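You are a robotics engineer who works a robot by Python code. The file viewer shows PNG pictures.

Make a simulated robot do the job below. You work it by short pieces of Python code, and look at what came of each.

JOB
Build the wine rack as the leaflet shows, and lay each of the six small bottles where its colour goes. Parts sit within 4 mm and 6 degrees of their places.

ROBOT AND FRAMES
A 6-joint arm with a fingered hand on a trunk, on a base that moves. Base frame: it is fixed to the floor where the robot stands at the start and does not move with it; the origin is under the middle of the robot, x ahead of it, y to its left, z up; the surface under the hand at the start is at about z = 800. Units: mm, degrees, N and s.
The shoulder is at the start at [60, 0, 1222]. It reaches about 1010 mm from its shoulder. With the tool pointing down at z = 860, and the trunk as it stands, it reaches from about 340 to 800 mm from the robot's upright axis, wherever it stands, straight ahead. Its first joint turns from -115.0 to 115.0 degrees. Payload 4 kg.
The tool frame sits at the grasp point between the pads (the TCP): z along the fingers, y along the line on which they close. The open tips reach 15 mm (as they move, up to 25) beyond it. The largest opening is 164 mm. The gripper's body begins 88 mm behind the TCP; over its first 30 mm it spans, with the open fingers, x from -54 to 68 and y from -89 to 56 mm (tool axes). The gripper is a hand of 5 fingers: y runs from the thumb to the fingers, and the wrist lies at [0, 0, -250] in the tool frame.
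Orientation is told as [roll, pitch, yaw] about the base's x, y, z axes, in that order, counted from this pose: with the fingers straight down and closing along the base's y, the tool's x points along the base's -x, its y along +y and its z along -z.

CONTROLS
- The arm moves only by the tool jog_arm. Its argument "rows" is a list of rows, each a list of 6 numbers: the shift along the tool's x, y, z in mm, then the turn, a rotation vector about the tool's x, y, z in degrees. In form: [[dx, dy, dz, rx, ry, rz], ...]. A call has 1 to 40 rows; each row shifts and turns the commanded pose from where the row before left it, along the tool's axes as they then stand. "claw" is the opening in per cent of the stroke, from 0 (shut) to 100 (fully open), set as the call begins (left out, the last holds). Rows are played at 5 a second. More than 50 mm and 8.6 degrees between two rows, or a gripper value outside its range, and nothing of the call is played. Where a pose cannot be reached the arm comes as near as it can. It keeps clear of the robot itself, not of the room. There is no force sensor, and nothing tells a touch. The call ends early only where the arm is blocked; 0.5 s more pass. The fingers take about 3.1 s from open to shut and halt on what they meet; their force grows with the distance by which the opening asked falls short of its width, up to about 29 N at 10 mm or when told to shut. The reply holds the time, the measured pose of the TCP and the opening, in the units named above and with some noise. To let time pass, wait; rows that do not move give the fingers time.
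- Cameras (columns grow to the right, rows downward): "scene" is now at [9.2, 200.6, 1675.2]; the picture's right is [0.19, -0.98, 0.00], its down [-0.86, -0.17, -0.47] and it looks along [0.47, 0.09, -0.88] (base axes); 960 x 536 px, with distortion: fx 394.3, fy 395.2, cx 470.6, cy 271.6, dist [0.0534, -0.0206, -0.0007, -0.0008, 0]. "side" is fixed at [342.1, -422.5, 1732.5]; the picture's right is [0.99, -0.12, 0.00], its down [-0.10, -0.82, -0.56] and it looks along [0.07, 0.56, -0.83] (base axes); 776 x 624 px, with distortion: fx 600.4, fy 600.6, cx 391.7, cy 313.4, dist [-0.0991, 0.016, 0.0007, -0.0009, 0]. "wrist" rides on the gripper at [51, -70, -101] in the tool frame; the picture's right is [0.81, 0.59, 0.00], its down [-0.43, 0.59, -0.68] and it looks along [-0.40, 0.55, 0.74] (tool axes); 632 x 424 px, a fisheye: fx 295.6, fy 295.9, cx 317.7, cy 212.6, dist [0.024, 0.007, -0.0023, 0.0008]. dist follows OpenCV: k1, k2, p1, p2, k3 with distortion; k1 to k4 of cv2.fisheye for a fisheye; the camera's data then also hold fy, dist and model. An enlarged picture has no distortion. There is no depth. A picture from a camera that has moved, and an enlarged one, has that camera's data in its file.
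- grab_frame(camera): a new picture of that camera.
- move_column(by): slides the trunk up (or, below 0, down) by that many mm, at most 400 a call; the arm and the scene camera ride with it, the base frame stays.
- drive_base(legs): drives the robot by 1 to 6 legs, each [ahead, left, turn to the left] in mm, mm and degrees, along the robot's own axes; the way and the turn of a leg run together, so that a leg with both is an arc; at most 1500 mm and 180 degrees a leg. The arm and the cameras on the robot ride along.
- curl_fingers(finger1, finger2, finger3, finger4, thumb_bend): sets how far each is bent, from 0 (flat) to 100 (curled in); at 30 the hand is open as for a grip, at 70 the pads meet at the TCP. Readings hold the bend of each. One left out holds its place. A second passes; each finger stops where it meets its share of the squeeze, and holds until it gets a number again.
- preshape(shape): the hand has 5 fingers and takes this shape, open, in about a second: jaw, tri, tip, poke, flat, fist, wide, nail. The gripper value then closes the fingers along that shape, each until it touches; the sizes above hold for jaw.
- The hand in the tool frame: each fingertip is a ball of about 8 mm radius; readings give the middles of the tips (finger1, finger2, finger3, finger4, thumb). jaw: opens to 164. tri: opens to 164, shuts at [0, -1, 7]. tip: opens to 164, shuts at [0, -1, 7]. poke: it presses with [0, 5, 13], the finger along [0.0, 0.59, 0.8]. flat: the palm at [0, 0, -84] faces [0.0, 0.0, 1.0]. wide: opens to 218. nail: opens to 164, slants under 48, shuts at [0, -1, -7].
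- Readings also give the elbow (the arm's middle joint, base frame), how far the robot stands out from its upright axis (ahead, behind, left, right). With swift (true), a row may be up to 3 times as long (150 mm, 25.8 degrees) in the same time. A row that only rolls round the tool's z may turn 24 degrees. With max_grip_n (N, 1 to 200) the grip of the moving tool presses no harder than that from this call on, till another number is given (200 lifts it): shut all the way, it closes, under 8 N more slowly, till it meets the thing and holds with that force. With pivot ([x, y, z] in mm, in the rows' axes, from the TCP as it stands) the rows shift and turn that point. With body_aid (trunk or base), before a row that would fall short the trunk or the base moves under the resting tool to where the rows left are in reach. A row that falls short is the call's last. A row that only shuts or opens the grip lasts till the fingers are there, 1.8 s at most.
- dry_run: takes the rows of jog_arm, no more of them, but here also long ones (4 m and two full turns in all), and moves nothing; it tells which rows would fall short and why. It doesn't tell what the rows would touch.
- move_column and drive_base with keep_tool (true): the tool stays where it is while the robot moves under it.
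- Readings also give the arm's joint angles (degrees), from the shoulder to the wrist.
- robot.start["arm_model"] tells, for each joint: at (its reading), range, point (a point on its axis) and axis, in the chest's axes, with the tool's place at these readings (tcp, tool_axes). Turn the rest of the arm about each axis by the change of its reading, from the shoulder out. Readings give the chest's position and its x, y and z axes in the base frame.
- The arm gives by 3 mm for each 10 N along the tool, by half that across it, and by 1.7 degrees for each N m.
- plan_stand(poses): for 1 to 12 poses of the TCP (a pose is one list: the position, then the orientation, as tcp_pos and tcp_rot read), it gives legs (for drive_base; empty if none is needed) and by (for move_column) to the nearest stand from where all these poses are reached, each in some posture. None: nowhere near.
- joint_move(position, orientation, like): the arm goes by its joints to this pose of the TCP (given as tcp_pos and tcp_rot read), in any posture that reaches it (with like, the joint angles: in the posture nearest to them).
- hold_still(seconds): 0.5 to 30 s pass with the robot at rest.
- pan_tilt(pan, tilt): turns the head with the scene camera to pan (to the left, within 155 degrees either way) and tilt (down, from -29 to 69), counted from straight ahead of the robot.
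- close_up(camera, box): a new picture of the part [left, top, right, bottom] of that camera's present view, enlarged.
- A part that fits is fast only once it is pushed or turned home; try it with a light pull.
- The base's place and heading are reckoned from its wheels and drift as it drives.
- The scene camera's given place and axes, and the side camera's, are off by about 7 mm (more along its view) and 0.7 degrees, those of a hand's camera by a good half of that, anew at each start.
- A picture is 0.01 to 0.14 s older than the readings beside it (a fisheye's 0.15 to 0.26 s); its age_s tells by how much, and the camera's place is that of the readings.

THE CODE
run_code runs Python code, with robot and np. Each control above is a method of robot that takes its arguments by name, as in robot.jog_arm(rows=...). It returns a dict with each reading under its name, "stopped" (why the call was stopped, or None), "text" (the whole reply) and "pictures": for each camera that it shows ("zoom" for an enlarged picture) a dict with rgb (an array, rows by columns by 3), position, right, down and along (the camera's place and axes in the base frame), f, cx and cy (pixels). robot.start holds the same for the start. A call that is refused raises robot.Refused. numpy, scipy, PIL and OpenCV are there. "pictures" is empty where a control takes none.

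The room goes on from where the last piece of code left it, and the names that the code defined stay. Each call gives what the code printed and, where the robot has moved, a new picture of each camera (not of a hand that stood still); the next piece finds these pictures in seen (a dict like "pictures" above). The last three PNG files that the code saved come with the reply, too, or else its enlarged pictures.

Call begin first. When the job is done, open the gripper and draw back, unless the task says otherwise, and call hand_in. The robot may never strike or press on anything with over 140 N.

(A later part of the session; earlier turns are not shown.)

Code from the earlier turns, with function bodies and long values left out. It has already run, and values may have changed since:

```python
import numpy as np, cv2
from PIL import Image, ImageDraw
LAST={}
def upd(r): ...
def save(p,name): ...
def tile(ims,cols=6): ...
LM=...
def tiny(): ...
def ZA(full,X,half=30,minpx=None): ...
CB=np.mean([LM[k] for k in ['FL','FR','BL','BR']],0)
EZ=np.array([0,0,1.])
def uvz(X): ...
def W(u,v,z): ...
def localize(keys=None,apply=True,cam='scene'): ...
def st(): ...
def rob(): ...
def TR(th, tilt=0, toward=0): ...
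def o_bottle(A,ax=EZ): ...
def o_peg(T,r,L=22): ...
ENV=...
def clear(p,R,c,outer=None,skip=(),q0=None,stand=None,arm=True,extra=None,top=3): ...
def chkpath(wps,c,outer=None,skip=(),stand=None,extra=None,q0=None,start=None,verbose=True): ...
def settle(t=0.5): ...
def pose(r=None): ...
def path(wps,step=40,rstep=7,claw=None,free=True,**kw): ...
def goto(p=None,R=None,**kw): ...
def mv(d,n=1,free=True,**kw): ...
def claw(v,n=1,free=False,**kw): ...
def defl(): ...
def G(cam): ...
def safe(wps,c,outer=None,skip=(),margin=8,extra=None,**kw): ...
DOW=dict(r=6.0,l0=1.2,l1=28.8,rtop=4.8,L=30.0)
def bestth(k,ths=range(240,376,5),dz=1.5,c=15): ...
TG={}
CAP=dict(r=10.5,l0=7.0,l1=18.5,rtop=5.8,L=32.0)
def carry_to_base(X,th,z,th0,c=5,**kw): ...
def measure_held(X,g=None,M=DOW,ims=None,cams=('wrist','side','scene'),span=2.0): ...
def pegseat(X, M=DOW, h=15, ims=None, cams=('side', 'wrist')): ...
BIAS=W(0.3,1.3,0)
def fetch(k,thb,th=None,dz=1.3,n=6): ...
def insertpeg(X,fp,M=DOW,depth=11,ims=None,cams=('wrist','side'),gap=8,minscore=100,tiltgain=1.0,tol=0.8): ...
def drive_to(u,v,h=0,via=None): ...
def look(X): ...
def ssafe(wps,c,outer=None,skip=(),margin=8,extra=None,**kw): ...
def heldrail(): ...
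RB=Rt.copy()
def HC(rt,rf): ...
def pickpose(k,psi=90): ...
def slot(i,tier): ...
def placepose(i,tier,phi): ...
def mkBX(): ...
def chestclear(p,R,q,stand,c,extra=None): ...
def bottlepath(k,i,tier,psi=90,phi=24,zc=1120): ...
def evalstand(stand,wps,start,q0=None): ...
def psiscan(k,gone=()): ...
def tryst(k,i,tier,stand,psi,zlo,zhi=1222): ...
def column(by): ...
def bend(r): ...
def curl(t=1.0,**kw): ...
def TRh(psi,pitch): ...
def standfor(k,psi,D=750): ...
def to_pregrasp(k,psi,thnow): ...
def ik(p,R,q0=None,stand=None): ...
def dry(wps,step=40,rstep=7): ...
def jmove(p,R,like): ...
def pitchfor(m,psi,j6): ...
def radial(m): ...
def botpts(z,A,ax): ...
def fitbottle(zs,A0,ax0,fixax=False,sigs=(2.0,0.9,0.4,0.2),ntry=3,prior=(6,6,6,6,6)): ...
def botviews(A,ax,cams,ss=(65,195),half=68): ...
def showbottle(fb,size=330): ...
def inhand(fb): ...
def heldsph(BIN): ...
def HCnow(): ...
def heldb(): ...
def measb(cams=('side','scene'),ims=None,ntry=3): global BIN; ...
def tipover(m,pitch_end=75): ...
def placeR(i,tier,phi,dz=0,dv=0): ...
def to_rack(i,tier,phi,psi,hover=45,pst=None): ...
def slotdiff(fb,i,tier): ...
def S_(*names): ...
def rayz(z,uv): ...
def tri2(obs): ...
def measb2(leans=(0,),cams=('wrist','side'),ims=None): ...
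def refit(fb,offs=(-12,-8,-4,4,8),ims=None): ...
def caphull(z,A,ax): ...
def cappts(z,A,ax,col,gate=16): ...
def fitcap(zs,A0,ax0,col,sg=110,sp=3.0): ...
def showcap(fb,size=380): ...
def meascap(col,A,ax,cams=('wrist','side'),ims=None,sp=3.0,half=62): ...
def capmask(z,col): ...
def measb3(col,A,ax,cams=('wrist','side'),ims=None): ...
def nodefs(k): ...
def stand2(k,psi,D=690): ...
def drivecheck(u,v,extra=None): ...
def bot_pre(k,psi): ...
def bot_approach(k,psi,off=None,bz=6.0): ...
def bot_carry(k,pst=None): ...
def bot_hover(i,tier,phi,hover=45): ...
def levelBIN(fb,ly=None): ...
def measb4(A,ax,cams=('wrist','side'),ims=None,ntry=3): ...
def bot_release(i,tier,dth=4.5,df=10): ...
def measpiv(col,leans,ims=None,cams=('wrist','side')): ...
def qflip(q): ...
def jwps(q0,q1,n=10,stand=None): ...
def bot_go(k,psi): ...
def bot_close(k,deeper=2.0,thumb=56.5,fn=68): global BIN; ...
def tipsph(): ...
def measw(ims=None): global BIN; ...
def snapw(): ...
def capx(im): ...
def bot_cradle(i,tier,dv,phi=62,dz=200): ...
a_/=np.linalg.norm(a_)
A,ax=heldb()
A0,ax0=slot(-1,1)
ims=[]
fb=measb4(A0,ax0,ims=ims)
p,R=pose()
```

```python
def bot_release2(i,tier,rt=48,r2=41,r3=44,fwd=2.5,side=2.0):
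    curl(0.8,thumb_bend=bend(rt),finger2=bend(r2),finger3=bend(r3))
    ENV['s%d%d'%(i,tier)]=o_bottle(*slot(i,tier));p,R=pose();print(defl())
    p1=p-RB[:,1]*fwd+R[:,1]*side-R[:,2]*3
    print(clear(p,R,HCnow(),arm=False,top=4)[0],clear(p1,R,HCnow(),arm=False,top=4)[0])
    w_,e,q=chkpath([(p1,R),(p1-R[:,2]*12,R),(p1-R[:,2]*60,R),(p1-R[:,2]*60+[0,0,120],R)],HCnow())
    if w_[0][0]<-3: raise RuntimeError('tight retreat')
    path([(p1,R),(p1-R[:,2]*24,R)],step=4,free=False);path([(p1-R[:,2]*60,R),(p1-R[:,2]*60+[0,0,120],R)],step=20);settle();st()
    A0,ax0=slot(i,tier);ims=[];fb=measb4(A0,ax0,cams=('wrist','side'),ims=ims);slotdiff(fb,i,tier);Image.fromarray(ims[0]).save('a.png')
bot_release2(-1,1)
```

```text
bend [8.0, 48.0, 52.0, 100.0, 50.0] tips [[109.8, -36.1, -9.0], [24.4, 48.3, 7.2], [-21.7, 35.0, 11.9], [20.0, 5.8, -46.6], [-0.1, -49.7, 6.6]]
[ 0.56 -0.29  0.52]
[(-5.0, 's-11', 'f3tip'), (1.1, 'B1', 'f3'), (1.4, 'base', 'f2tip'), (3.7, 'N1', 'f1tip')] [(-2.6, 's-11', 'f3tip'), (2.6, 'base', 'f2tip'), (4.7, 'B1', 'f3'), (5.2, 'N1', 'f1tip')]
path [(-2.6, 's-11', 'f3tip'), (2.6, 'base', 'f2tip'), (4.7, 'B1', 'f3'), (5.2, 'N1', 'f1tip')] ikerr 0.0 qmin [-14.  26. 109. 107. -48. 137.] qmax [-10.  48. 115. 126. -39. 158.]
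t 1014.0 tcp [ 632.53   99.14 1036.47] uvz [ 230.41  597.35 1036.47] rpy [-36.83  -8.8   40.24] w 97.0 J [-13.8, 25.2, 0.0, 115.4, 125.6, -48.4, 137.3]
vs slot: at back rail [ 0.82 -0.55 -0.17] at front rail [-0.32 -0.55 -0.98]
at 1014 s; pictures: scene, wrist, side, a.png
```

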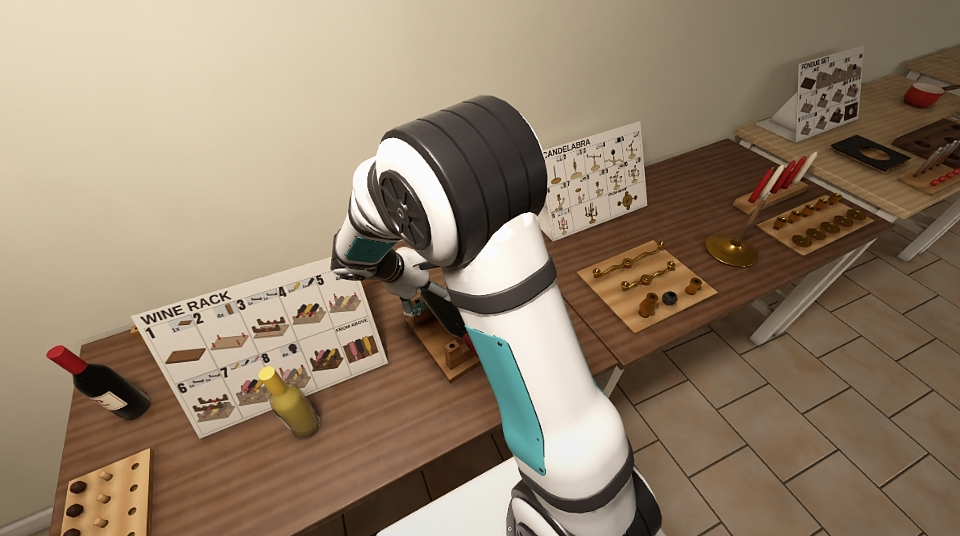

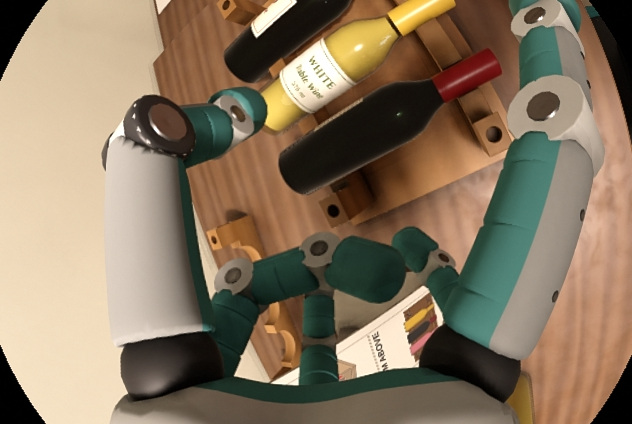

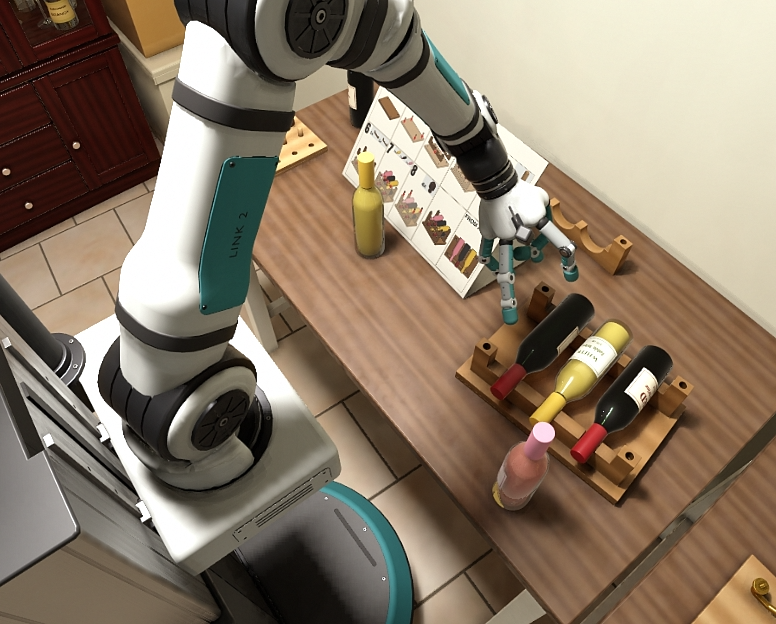

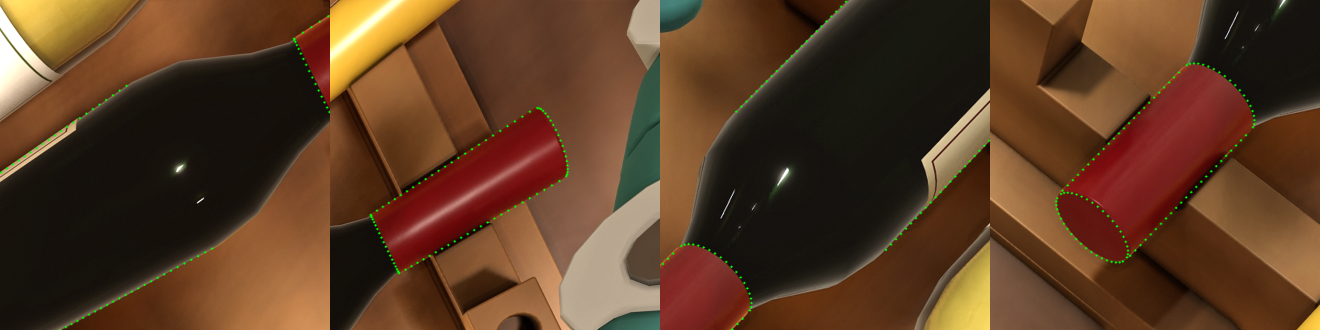

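```python
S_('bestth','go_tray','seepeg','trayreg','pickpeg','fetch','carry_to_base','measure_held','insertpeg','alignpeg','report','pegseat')
print(nodefs('code55'));print(DOW,CAP,{k:uvz(v).round(1) for k,v in TG.items()})
```

```text
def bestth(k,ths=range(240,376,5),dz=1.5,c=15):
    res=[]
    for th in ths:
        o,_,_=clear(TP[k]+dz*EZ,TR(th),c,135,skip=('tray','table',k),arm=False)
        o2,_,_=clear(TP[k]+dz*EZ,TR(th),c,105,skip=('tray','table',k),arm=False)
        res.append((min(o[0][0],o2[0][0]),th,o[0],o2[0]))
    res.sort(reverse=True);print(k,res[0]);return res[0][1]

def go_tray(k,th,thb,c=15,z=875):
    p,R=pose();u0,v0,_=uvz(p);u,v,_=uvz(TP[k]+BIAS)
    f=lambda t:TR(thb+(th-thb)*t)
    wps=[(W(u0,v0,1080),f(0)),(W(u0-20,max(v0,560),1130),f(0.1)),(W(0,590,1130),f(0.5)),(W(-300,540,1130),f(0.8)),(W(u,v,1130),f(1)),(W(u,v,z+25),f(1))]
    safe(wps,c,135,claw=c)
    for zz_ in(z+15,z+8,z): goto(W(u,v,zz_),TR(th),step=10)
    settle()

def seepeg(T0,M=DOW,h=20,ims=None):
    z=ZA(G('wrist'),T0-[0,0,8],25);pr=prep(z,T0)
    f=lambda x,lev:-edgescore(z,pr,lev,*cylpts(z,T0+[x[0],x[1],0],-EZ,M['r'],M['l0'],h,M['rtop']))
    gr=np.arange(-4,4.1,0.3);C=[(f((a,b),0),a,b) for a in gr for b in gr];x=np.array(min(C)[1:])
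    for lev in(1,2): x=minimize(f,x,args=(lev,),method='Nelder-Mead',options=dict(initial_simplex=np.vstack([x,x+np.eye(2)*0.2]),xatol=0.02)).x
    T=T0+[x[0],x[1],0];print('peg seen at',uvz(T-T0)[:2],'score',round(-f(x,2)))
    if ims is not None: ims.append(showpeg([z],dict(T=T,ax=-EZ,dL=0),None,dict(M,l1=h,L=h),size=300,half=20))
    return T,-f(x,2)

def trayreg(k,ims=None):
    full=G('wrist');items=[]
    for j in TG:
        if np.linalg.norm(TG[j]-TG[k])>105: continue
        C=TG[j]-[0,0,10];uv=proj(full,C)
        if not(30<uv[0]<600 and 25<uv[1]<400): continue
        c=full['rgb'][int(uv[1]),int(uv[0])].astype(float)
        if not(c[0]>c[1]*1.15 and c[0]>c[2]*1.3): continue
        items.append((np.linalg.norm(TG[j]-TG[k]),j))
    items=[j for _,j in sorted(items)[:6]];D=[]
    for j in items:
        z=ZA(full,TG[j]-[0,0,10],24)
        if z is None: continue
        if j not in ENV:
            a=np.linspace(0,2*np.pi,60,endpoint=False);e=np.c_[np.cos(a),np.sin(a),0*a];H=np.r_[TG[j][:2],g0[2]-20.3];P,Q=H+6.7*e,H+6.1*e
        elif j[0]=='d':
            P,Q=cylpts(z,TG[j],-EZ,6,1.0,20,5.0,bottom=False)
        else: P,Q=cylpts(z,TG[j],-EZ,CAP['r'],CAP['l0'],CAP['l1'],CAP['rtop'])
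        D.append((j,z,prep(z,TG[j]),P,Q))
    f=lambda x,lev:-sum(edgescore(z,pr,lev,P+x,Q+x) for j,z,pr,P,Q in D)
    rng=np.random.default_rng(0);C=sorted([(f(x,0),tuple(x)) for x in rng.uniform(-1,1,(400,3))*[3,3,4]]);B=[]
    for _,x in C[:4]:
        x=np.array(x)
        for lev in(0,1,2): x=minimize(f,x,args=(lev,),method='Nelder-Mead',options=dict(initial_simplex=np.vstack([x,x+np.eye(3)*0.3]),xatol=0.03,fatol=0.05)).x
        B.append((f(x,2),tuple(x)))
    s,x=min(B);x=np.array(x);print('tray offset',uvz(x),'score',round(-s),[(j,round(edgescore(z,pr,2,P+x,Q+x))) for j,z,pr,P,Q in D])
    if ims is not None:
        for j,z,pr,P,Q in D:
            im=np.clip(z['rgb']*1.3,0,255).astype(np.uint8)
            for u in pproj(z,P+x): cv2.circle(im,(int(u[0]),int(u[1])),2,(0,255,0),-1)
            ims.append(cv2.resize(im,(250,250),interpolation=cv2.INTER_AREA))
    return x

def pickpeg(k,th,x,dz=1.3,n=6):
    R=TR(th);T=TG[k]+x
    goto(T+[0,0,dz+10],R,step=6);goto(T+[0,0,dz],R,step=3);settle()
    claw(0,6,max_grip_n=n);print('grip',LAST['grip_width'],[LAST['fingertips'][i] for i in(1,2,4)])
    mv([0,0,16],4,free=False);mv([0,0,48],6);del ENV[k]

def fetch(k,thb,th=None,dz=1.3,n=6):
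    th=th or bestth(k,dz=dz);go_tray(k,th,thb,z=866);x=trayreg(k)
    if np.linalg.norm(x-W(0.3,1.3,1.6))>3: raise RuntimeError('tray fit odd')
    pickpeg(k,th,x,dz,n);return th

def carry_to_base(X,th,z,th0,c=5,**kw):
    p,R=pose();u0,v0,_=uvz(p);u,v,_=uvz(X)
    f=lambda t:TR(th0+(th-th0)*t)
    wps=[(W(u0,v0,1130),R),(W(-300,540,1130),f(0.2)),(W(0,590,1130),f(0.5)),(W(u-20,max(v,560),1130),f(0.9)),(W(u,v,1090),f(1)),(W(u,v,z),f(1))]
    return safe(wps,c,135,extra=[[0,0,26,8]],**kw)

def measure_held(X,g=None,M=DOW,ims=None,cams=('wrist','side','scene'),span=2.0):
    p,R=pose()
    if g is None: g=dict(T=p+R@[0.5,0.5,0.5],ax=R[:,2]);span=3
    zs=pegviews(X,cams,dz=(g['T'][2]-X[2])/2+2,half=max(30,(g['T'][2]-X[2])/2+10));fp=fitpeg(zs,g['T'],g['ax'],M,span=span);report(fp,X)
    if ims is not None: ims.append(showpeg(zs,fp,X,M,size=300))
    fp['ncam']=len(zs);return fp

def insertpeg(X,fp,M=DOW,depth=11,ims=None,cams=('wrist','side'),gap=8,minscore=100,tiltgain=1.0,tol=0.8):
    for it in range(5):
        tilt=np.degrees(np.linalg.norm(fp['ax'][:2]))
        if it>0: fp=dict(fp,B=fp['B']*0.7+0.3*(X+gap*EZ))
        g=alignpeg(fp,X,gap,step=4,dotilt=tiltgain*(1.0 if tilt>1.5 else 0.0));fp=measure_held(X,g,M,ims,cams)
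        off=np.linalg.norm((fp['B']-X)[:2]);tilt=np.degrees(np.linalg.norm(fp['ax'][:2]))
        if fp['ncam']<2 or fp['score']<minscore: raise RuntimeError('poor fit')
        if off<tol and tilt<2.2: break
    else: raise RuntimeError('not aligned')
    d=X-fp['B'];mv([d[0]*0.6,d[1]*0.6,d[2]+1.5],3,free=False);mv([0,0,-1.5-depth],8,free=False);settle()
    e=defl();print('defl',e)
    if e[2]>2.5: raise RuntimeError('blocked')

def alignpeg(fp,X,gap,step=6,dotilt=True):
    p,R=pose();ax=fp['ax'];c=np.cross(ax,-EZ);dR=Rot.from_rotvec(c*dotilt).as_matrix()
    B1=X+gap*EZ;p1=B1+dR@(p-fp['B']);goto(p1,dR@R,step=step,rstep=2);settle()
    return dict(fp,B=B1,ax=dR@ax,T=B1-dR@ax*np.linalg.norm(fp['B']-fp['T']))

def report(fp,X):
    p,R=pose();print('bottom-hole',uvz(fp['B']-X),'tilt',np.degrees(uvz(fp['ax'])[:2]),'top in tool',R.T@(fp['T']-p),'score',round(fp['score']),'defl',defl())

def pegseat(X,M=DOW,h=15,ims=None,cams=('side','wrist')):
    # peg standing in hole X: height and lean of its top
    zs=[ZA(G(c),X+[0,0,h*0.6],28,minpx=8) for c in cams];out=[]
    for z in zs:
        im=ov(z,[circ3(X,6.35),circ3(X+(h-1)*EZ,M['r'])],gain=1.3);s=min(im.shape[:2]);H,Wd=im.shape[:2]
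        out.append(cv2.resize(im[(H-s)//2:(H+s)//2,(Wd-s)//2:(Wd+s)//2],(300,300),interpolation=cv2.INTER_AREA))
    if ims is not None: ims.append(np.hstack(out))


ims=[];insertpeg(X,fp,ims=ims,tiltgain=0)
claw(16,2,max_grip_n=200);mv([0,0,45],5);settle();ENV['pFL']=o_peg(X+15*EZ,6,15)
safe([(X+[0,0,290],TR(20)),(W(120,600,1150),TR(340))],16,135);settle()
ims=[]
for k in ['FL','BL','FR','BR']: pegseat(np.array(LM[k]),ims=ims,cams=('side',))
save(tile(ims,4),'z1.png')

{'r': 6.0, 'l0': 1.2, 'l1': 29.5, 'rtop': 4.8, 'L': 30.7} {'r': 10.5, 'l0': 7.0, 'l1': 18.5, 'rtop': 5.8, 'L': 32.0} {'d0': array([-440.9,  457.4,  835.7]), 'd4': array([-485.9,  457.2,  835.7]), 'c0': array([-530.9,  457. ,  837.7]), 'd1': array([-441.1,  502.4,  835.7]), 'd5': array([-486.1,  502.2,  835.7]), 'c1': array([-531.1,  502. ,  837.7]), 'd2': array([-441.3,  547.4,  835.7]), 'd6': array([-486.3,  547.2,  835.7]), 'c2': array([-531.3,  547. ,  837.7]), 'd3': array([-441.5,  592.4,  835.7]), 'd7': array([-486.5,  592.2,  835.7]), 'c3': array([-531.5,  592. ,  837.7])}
at 1014 s; pictures: none, as the robot has not moved
```

```python
def unflip(m=None,th=330):
    p,R=pose();(u0,v0),h=rob();m=W(u0+60,v0+540,1190) if m is None else m
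    safe([(np.r_[p[:2],max(p[2],1130)],R),(m,R)],HCnow(),margin=15)
    q1,e=ik(m,TR(th),[0,10,0,105,0,65,-60]);q0=np.array(LAST['joint angles'])
    o=min(min(clear(p_,R_,HCnow(),arm=False,top=1)[0]) for p_,R_ in jwps(q0,q1,14));print('joint path',o,q1,e)
    if o[0]<30: raise RuntimeError('tight')
    jmove(m,TR(th),q1);st()
unflip()
upd(robot.preshape(shape='tri'));claw(15,2,max_grip_n=200);settle(1)
drivecheck(0,200);drive_to(0,200);look(CB+[0,0,60]);goto(W(0,600,1160),TR(330));settle();localize()
for kk in range(50,55): print('##',kk);print(nodefs('code%d'%kk))
print(BIAS);tiny()
```

```text
path [(75.8, 'leaflet', 'f3'), (119.7, 'N1', 'f2tip'), (129.6, 'B1', 'f3tip'), (135.9, 's-11', 'f2tip')] ikerr 0.0 qmin [-14.   5. 112. 128. -59. 118.] qmax [-11.  23. 117. 136. -50. 134.]
joint path (109.4, 'leaflet', 'f3tip') [  6.92   9.26   0.   103.62  -0.01  67.11 -66.89] 2.3098915340981967e-05
joint_move took 7.2 [7.0, 9.0, 0.0, 103.8, -0.1, 67.0, -67.1]
t 1023.2 tcp [ 614.12   54.2  1190.7 ] uvz [ 260.13  558.94 1190.7 ] rpy [-0.1  -0.3   0.03] w 97.0 J [7.0, 9.0, 0.0, 103.8, 0.0, 67.0, -67.0]
drive clearance (84.4, 'leaflet', 'f3tip')
robot (array([  4.06, 201.14]), np.float64(-0.06513353671693523)) None
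localize ['B2R', 'FL', 'BL'] shift [-1.07  0.53] rot 0.144 res [0.4  0.06 0.42]
## 50

ims=[];insertpeg(X,fp,ims=ims,cams=('wrist','side'))
claw(16,2,max_grip_n=200);mv([0,0,45],5);settle();pegseat(X,ims=ims)
save(tile(ims,2),'z1.png')

## 51

ENV['pBR']=o_peg(X+15*EZ,6,15);BIAS=W(0.3,1.3,0)
for k in ['d2','d3','d4']: bestth(k)
th=fetch('d2',240)
X=np.array(LM['FR']);carry_to_base(X,240,X[2]+46,th);settle();ims=[]
fp=measure_held(X,ims=ims,cams=('wrist','side'))
save(tile(ims,2),'z1.png')
insertpeg(X,fp,ims=ims,cams=('wrist','side'))
claw(16,2,max_grip_n=200);mv([0,0,45],5);settle();pegseat(X,ims=ims)
save(tile(ims,2),'z1.png')

## 52

ims=[];fp=measure_held(X,ims=ims,cams=('wrist','side'))
insertpeg(X,fp,ims=ims,cams=('wrist','side'),gap=8)
claw(16,2,max_grip_n=200);mv([0,0,45],5);settle();pegseat(X,ims=ims)
save(tile(ims,2),'z1.png')

## 53

ENV['pFR']=o_peg(X+15*EZ,6,15)
th=fetch('d3',240)
X=np.array(LM['FL']);carry_to_base(X,385,X[2]+46,th);settle();ims=[]
fp=measure_held(X,ims=ims)
save(tile(ims,1),'z1.png')
insertpeg(X,fp,ims=ims,gap=8)
claw(16,2,max_grip_n=200);mv([0,0,45],5);settle();pegseat(X,ims=ims)
save(tile(ims,1),'z1.png')

## 54

p,R=pose();safe([(X+[0,0,44],TR(36.5))],5,135,extra=[[0,0,26,8]],margin=5,step=5,rstep=3);settle();st();ims=[]
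fp=measure_held(X,ims=ims,cams=('wrist','side'))
save(tile(ims,1),'z1.png')

[1.28 0.39 0.  ]
at 1035 s; pictures: scene, wrist, side, t.png
```

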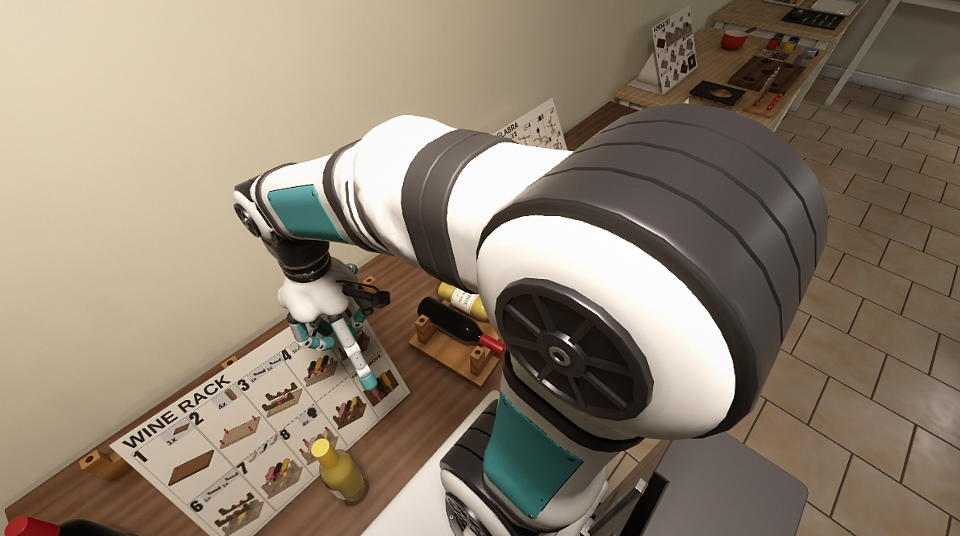

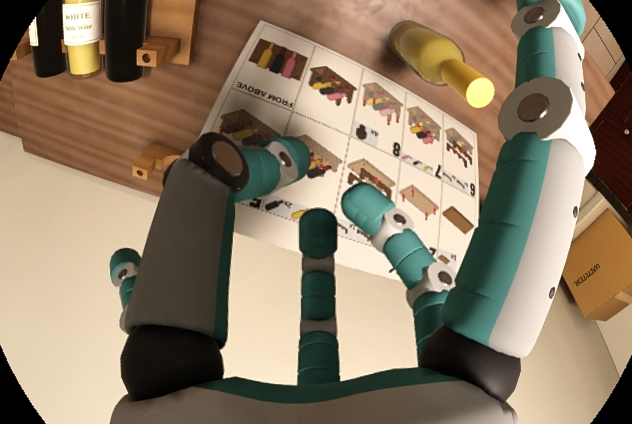

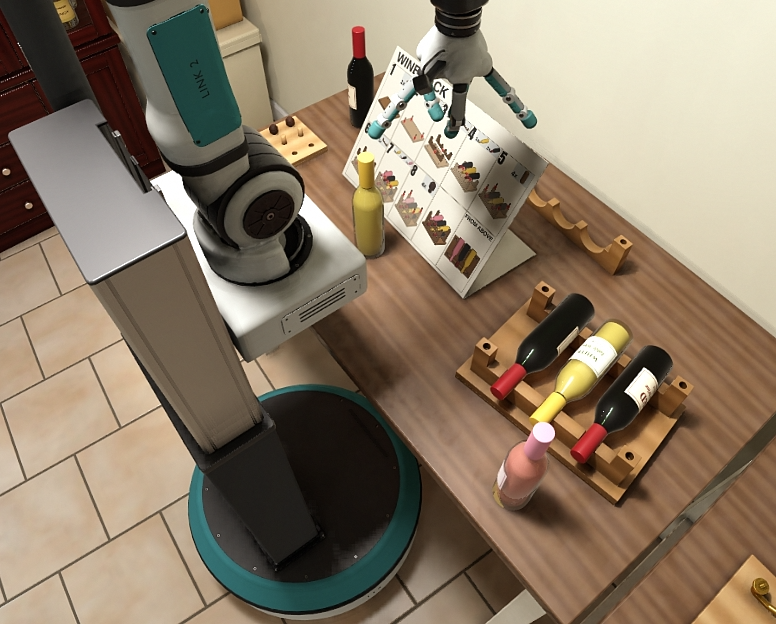

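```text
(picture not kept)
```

```python
for kk in ('d4','d5','d6','d7'): bestth(kk)
for kk,ths in (('BR',(240,)),('FR',(240,220,260)),('BL',(345,240)),('FL',(36.5,345,240))):
    for th in ths: print(kk,th,clear(np.array(LM[kk])+[0,0,19],TR(th),5,135,skip=('B1','N1'))[0])
th=fetch('d4',330)
X=np.array(LM['BR']);carry_to_base(X,240,X[2]+46,th);settle();ims=[]
fp=measure_held(X,ims=ims,cams=('wrist','side'))
save(tile(ims,1),'z1.png')
```

```text
d4 (9.4, 265, (9.4, 'd5', 'f2tip'), (9.4, 'd5', 'f2tip'))
d5 (7.3, 360, (7.3, 'c0', 'f2'), (7.3, 'c0', 'f2'))
d6 (7.0, 360, (7.0, 'c2', 'f3tip'), (7.0, 'c2', 'f3tip'))
d7 (9.0, 240, (9.0, 'c2', 'th'), (9.0, 'c2', 'th'))
BR 240 [(32.1, 's11', 'thtip'), (33.0, 's01', 'f1tip'), (84.5, 's-11', 'f1tip')]
FR 240 [(35.3, 's01', 'f1tip'), (47.5, 's11', 'thtip'), (68.2, 'rose', 'cam')]
FR 220 [(35.6, 's11', 'f1tip'), (42.4, 's01', 'f1tip'), (78.1, 'rose', 'th')]
FR 260 [(44.2, 'rose', 'cam'), (46.4, 's01', 'f1tip'), (47.4, 's11', 'f2tip')]
BL 345 [(28.7, 's-11', 'thtip'), (59.8, 'leaflet', 'wrist'), (62.1, 's01', 'f4tip')]
BL 240 [(-10.3, 'leaflet', 'f1tip'), (28.3, 's-11', 'f3tip'), (58.1, 's01', 'f4tip')]
FL 36.5 [(44.6, 's-11', 'th'), (54.2, 'rose', 'f1tip'), (76.3, 's01', 'f1tip')]
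FL 345 [(31.7, 's-11', 'f4tip'), (48.8, 's01', 'f4tip'), (84.8, 'base', 'f2tip')]
FL 240 [(44.9, 's-11', 'f3tip'), (67.3, 'rose', 'f4tip'), (84.8, 'base', 'f2tip')]
d4 (9.3, 265, (9.3, 'd5', 'f2tip'), (9.3, 'd5', 'f2tip'))
path [(40.9, 'd4', 'thtip'), (44.1, 'd5', 'f2tip'), (45.7, 'c0', 'f2tip'), (48.9, 'c1', 'f2tip')] ikerr 0.0 qmin [-68. -12.  99.  -0.  34. -59.] qmax [ -1.  43. 137.   0.  61.  73.]
tray offset [-0.43  2.28  0.52] score 359 [('d4', 54), ('c0', 102), ('c1', 73), ('d2', 59), ('c2', 72)]
grip 8.2 [[7.3, 8.2, 6.5], [-7.1, 10.4, 6.0], [-0.1, -12.1, 5.4]]
path [(13.8, 'B1', 'held'), (44.1, 's11', 'held'), (58.7, 's01', 'f1tip'), (61.9, 'c0', 'held')] ikerr 0.0 qmin [-68. -12.  71.   0.  37. -18.] qmax [ 47.  52. 136.   0.  70.  73.]
   wrist hole [-1.07  1.6 ] 66;   side hole [0.23 0.94] 63;
bottom-hole [ 1.39 -2.11 16.04] tilt [-3.12 -1.68] top in tool [-3.21  0.28 -0.93] score 146 defl [ 0.05  0.2  -0.54]
at 1062 s; pictures: scene, wrist, side, z1.png
```

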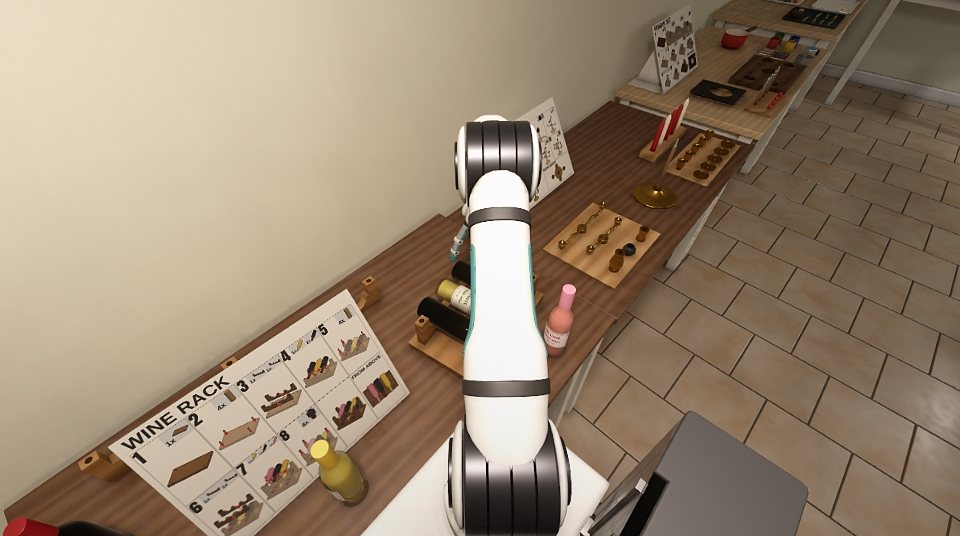

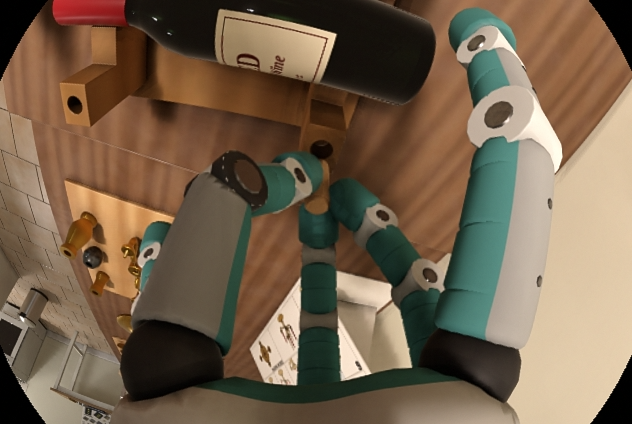

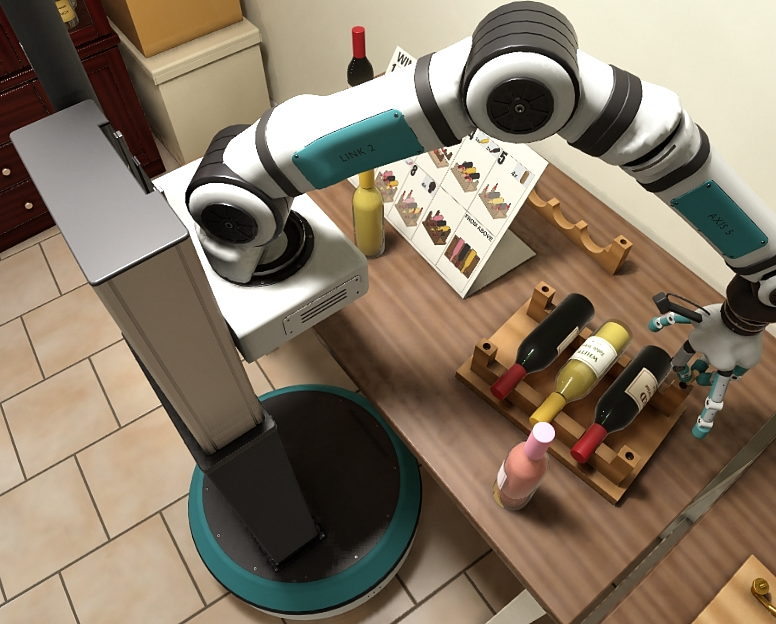

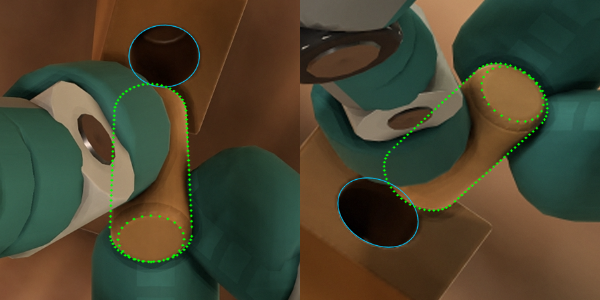

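```python
def putdowel(X,fp,key,**kw):
    ims=[];insertpeg(X,fp,ims=ims,cams=('wrist','side'),gap=8,**kw)
    claw(16,2,max_grip_n=200);mv([0,0,45],5);settle();pegseat(X,ims=ims);ENV['q'+key]=o_peg(X+15*EZ,6,15)
    save(tile(ims,2),'z1.png')
putdowel(X,fp,'BR')
```

```text
wrist hole [0.04 1.23] 25;   side hole [0.28 1.02] 40;
bottom-hole [-0.93  0.47  7.5 ] tilt [-0.05  1.2 ] top in tool [-2.2  -0.41 -0.64] score 141 defl [ 0.86 -0.29 -0.29]
   wrist hole [-0.62  0.72] 38;   side hole [0.26 1.05] 42;
bottom-hole [ 0.26 -0.03  8.13] tilt [0.34 0.68] top in tool [-2.2   0.17 -1.11] score 145 defl [ 0.24 -1.09 -0.63]
defl [ 0.87 -0.    0.5 ]
at 1072 s; pictures: scene, wrist, side, z1.png
```

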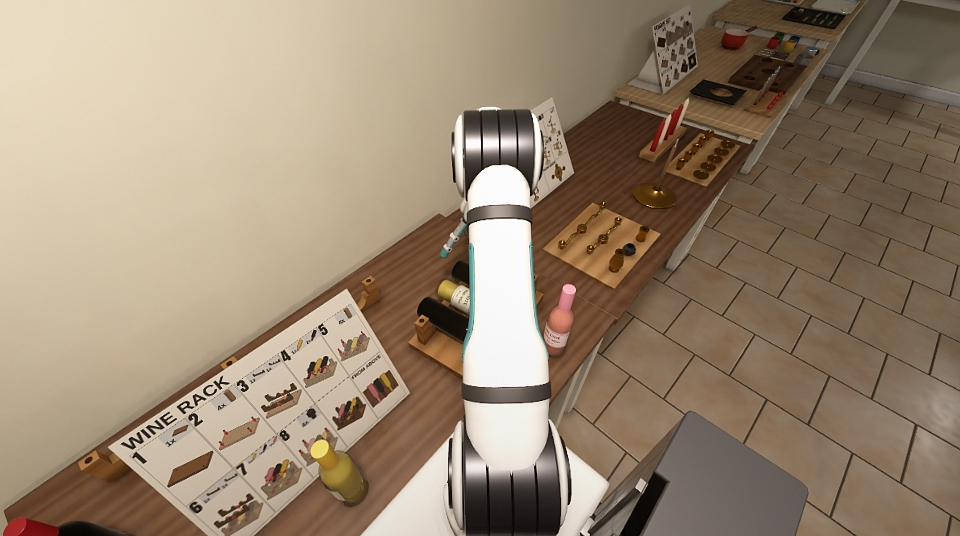

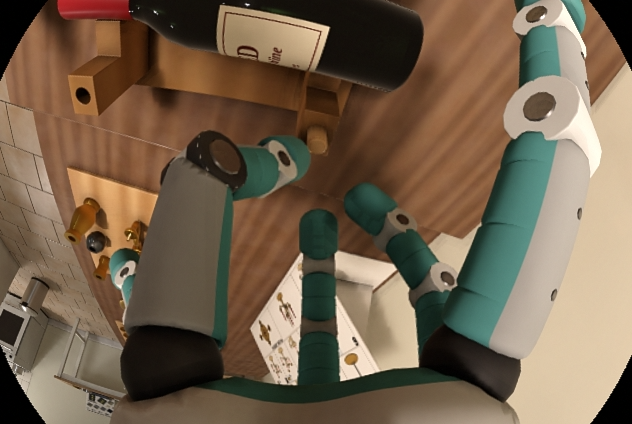

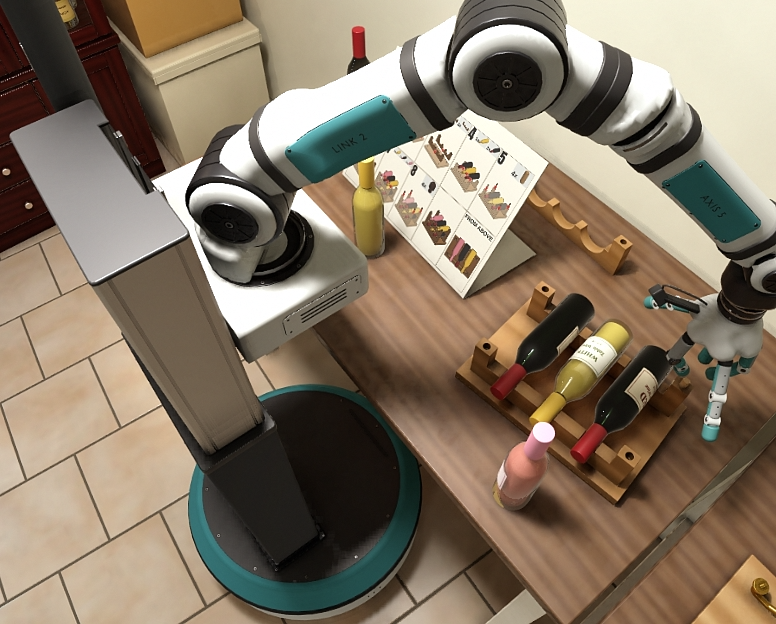

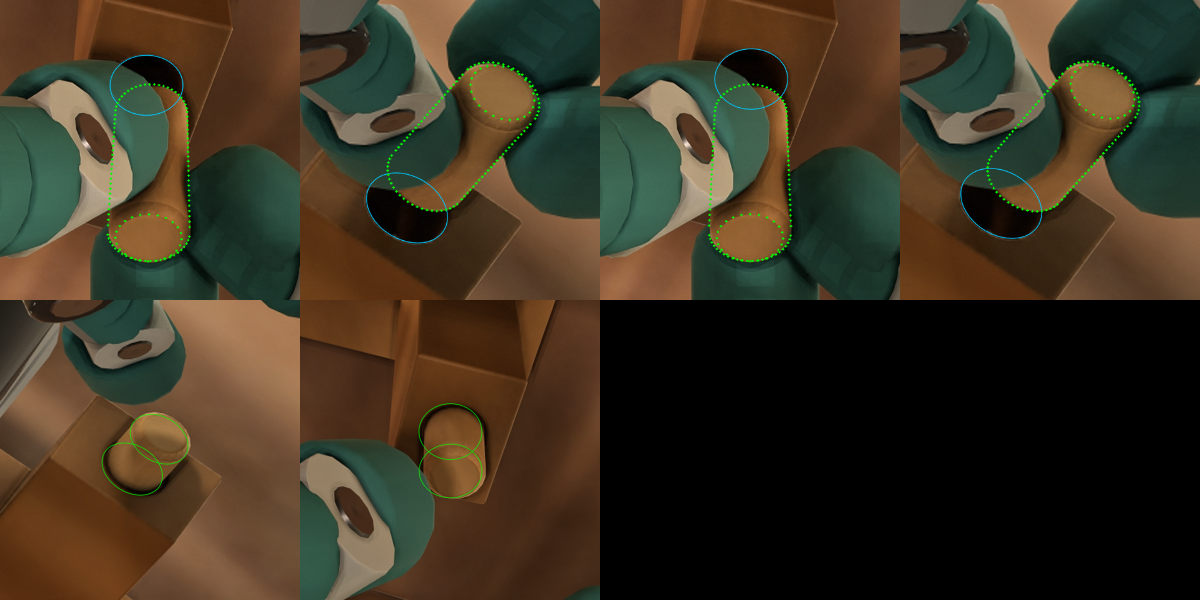

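```python
th=fetch('d5',240)
X=np.array(LM['FR']);carry_to_base(X,240,X[2]+46,th);settle();ims=[]
fp=measure_held(X,ims=ims,cams=('wrist','side'));save(tile(ims,1),'z0.png')
if fp['score']>100 and fp['ncam']==2: putdowel(X,fp,'FR')
```

```text
d5 (8.7, 265, (8.7, 'c2', 'f2'), (8.7, 'c2', 'f2'))
path [(41.1, 'd5', 'thtip'), (43.8, 'd6', 'f2tip'), (46.2, 'c1', 'f2tip'), (47.8, 'c2', 'f2tip')] ikerr 0.0 qmin [-64. -12.  74.  -1.  36. -18.] qmax [ 47.  45. 136.  -0.  70.  69.]
tray offset [-0.96  1.56  1.4 ] score 400 [('d5', 59), ('d4', 57), ('c1', 107), ('d0', 10), ('c0', 101), ('c2', 67)]
grip 7.9 [[6.9, 8.9, 7.0], [-7.0, 8.8, 7.3], [-0.8, -12.1, 6.3]]
path [(12.0, 'N1', 'held'), (59.5, 's11', 'held'), (60.1, 's01', 'f1tip'), (62.8, 'c1', 'held')] ikerr 0.0 qmin [-64. -12.  91.   0.  39. -31.] qmax [ 60.  41. 136.   0.  64.  69.]
   wrist hole [-0.6   1.05] 55;   side hole [0.36 0.3 ] 32;
bottom-hole [ 0.42 -0.92 13.71] tilt [-1.55 -1.27] top in tool [-1.02  0.16  1.16] score 144 defl [ 0.38  0.09 -0.34]
   wrist hole [-0.11  0.18] 45;   side hole [0.32 0.41] 31;
bottom-hole [-0.26  0.59  8.56] tilt [ 0.73 -0.12] top in tool [0.29 0.11 0.58] score 150 defl [1.14 0.05 0.08]
defl [-1.09 -0.3  -0.56]
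at 1107 s; pictures: scene, wrist, side, z0.png, z1.png
```

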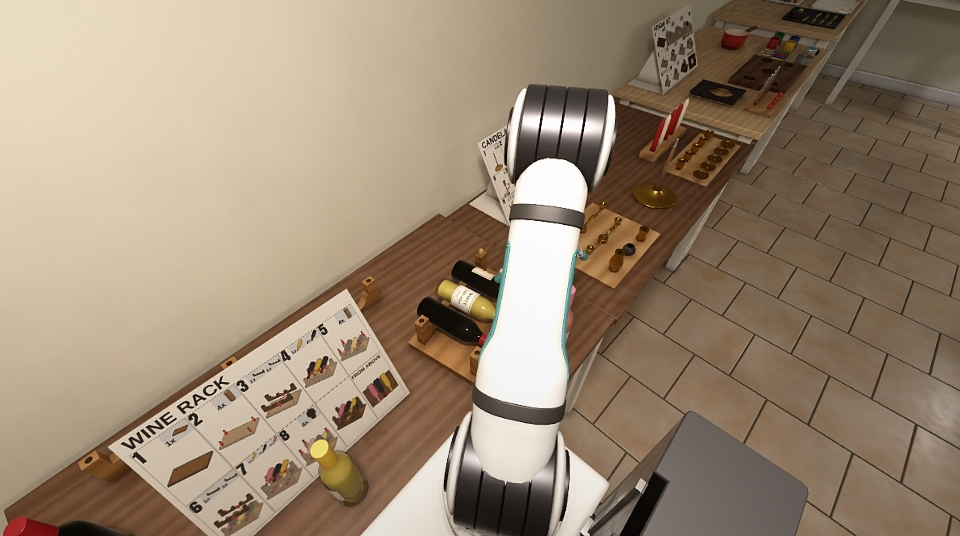

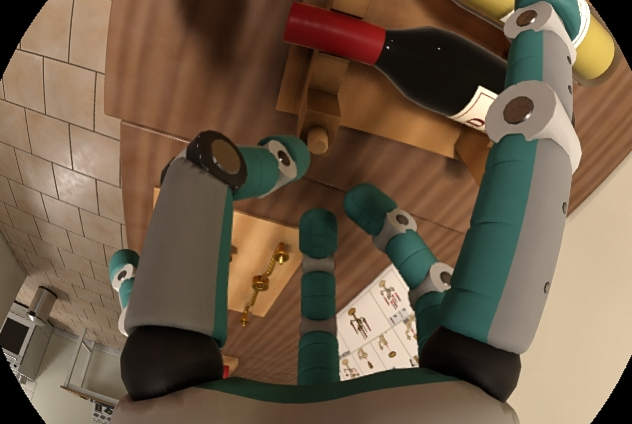

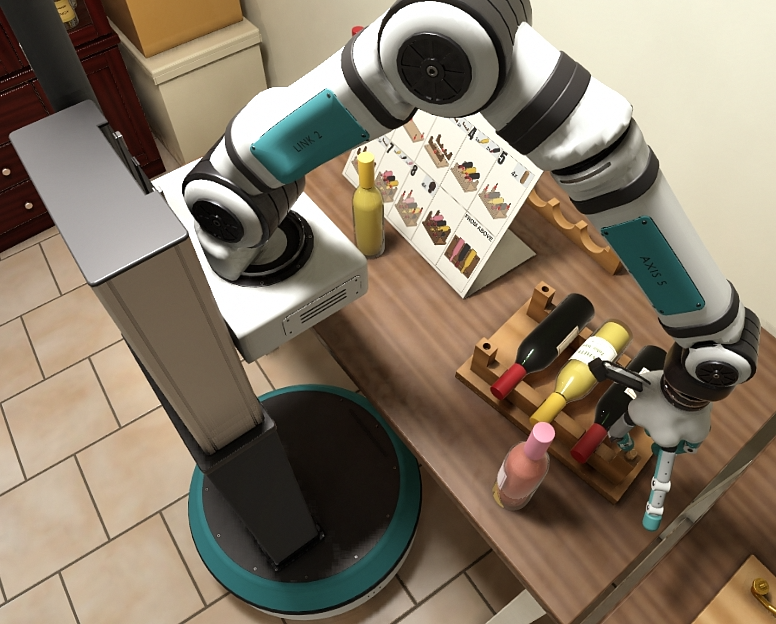

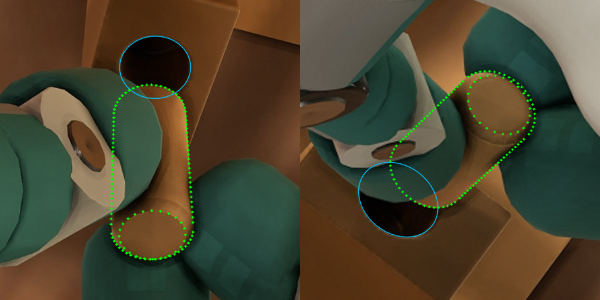

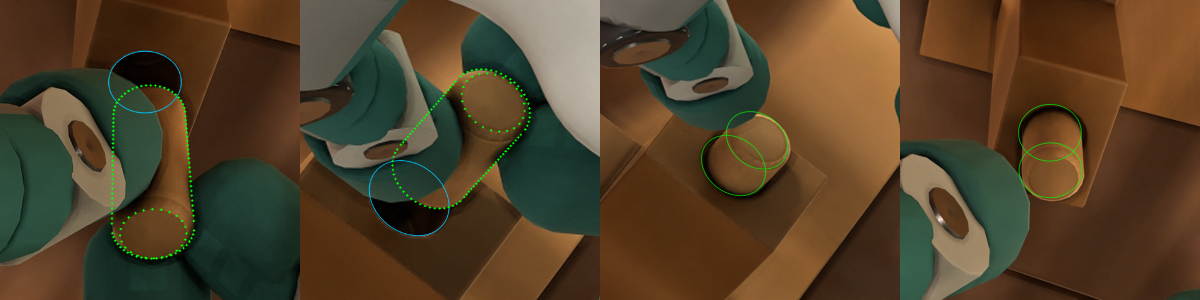

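```python
th=fetch('d6',240)
X=np.array(LM['BL']);carry_to_base(X,345,X[2]+46,th);settle();ims=[]
fp=measure_held(X,ims=ims,cams=('wrist','side'));save(tile(ims,1),'z0.png')
if fp['score']>100 and fp['ncam']==2: putdowel(X,fp,'BL')
```

```text
d6 (9.5, 265, (9.5, 'c3', 'f2'), (9.5, 'c3', 'f2'))
path [(40.7, 'd6', 'thtip'), (44.1, 'd7', 'f2tip'), (45.3, 'c2', 'f2tip'), (48.3, 'c3', 'f2tip')] ikerr 0.0 qmin [-60. -11.  90.  -0.  39. -30.] qmax [ 60.  47. 135.   0.  64.  65.]
tray offset [-0.63  1.32  0.56] score 375 [('d6', 54), ('d5', 59), ('c2', 87), ('d1', 11), ('c3', 68), ('c1', 96)]
grip 7.2 [[7.0, 10.1, 7.4], [-7.8, 8.8, 6.6], [-0.2, -11.2, 7.4]]
path [(13.8, 'B1', 'held'), (43.1, 's-11', 'held'), (54.9, 'N1', 'f1tip'), (60.6, 'leaflet', 'f2')] ikerr 0.0 qmin [ -60.  -12.   91.    0.   33. -102.] qmax [ 27.  43. 136.   0.  64.  65.]
   wrist hole [-0.25  0.06] 47;   side hole [0.1 0.8] 76;
bottom-hole [-0.17 -0.89 14.11] tilt [-0.5   0.81] top in tool [ 0.61 -0.6   0.55] score 160 defl [0.2  2.32 0.96]
   wrist hole [0.01 0.21] 36;   side hole [0.07 0.79] 49;
bottom-hole [-0.37  0.03  8.25] tilt [-1.16  0.31] top in tool [ 0.63 -0.49  0.63] score 158 defl [ 0.65  1.   -0.56]
defl [ 2.01  0.16 -0.  ]
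at 1141 s; pictures: scene, wrist, side, z0.png, z1.png
```

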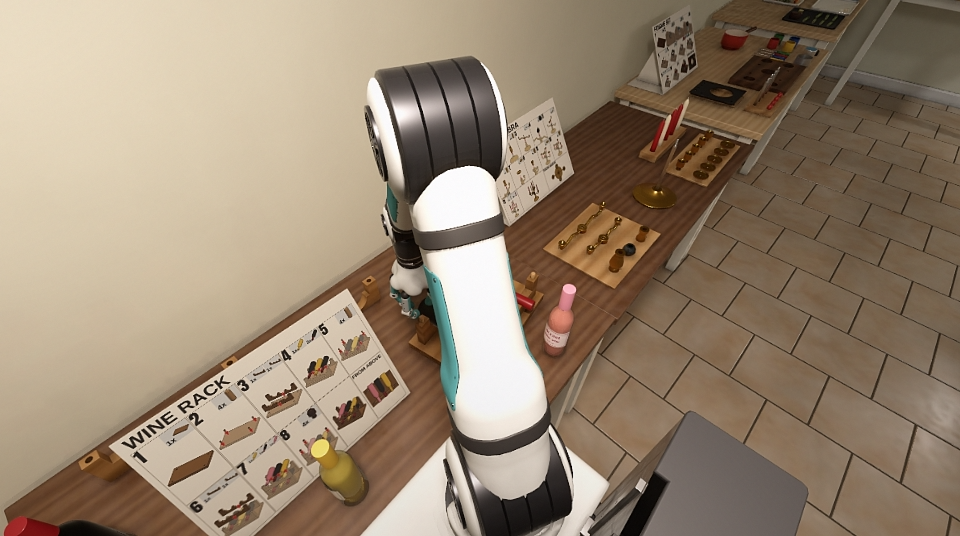

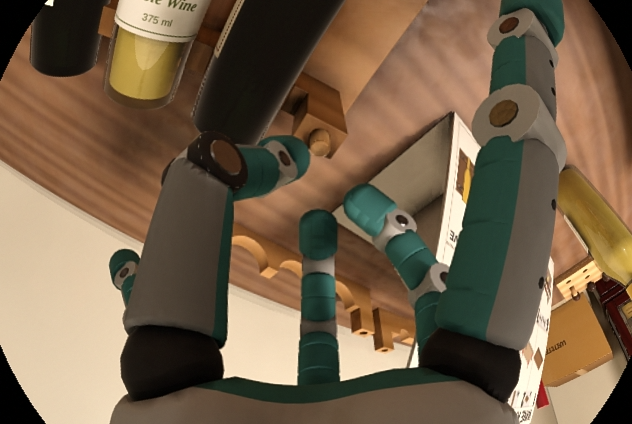

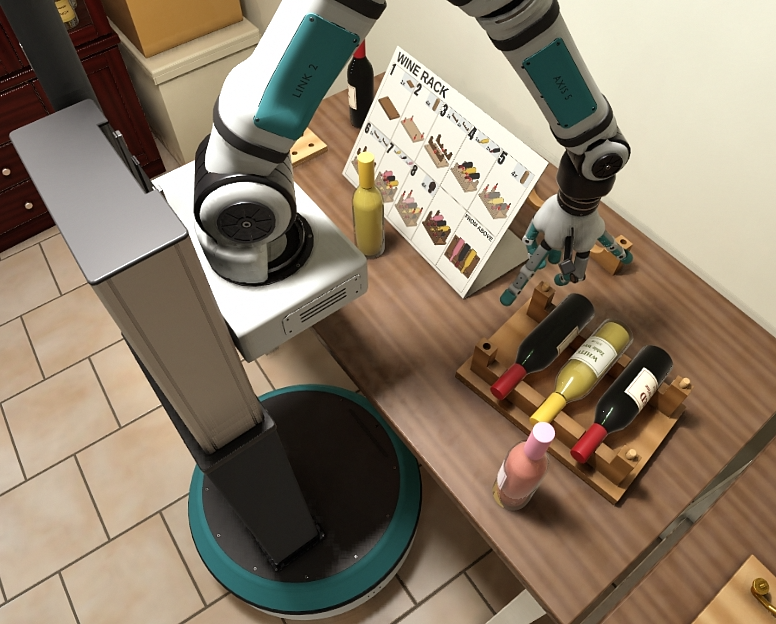

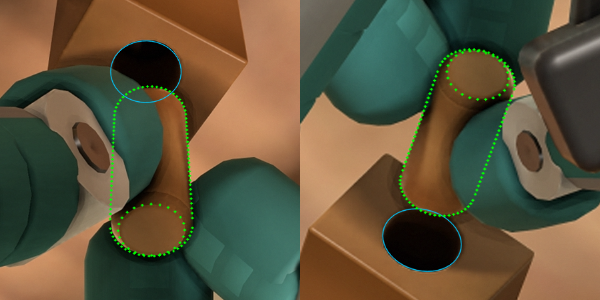

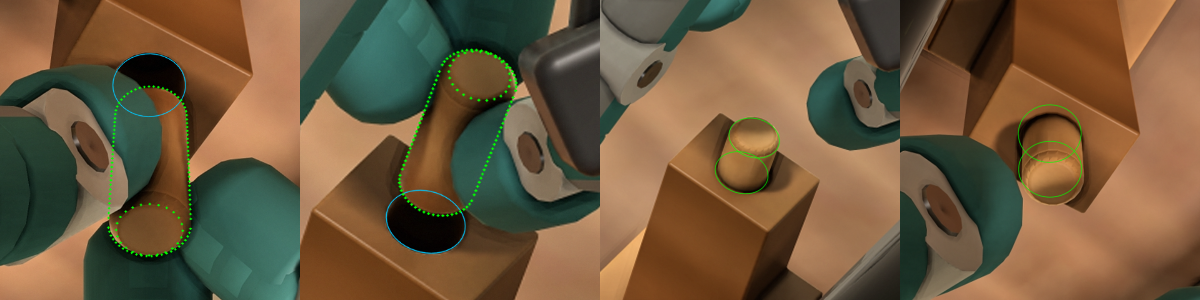

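```python
th=fetch('d7',345)
X=np.array(LM['FL']);carry_to_base(X,396.5,X[2]+46,th);settle();ims=[];st()
fp=measure_held(X,ims=ims,cams=('wrist','side'));save(tile(ims,1),'z0.png')
if fp['score']>120 and fp['ncam']==2: putdowel(X,fp,'FL')
```

```text
d7 (19.0, 265, (19.0, 'c3', 'f2tip'), (19.0, 'c3', 'f2tip'))
path [(40.8, 'd7', 'thtip'), (45.7, 'c3', 'f2tip'), (52.0, 'c2', 'thtip'), (55.5, 'leaflet', 'f2')] ikerr 0.0 qmin [ -56.  -12.   85.   -0.   39. -102.] qmax [ 27.  50. 136.  -0.  66.  61.]
tray offset [-0.49  1.82 -0.05] score 374 [('d7', 44), ('d6', 52), ('c3', 99), ('d2', 19), ('c2', 106), ('d5', 54)]
grip 8.0 [[7.7, 8.7, 7.1], [-9.0, 11.0, 6.0], [0.1, -11.5, 6.3]]
path [(12.0, 'N1', 'held'), (49.8, 'qBL', 'f4tip'), (55.1, 'rose', 'f1tip'), (58.0, 'B1', 'f4tip')] ikerr 0.0 qmin [ -56.  -12.   85.    0.   25. -170.] qmax [ 43.  46. 140.   0.  66.  61.]
t 1166.1 tcp [553.62  51.1  949.24] uvz [232.55 505.   949.24] rpy [ 0.01 -0.   66.47] w 7.1 J [43.6, 14.8, 0.0, 140.4, 0.1, 24.7, -170.4]
   wrist hole [-1.15  0.94] 51;   side hole [0.16 0.45] 44;
bottom-hole [ 0.64 -0.63 16.31] tilt [1.03 0.78] top in tool [ 0.25  0.71 -0.34] score 134 defl [-0.08 -0.46  0.76]
   wrist hole [-0.81  1.02] 26;   side hole [0.11 0.39] 27;
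bottom-hole [0.34 0.19 8.56] tilt [1.15 0.79] top in tool [ 0.27  0.85 -0.68] score 139 defl [0.63 0.53 0.54]
defl [-0.89 -0.47  0.01]
at 1175 s; pictures: scene, wrist, side, z0.png, z1.png
```

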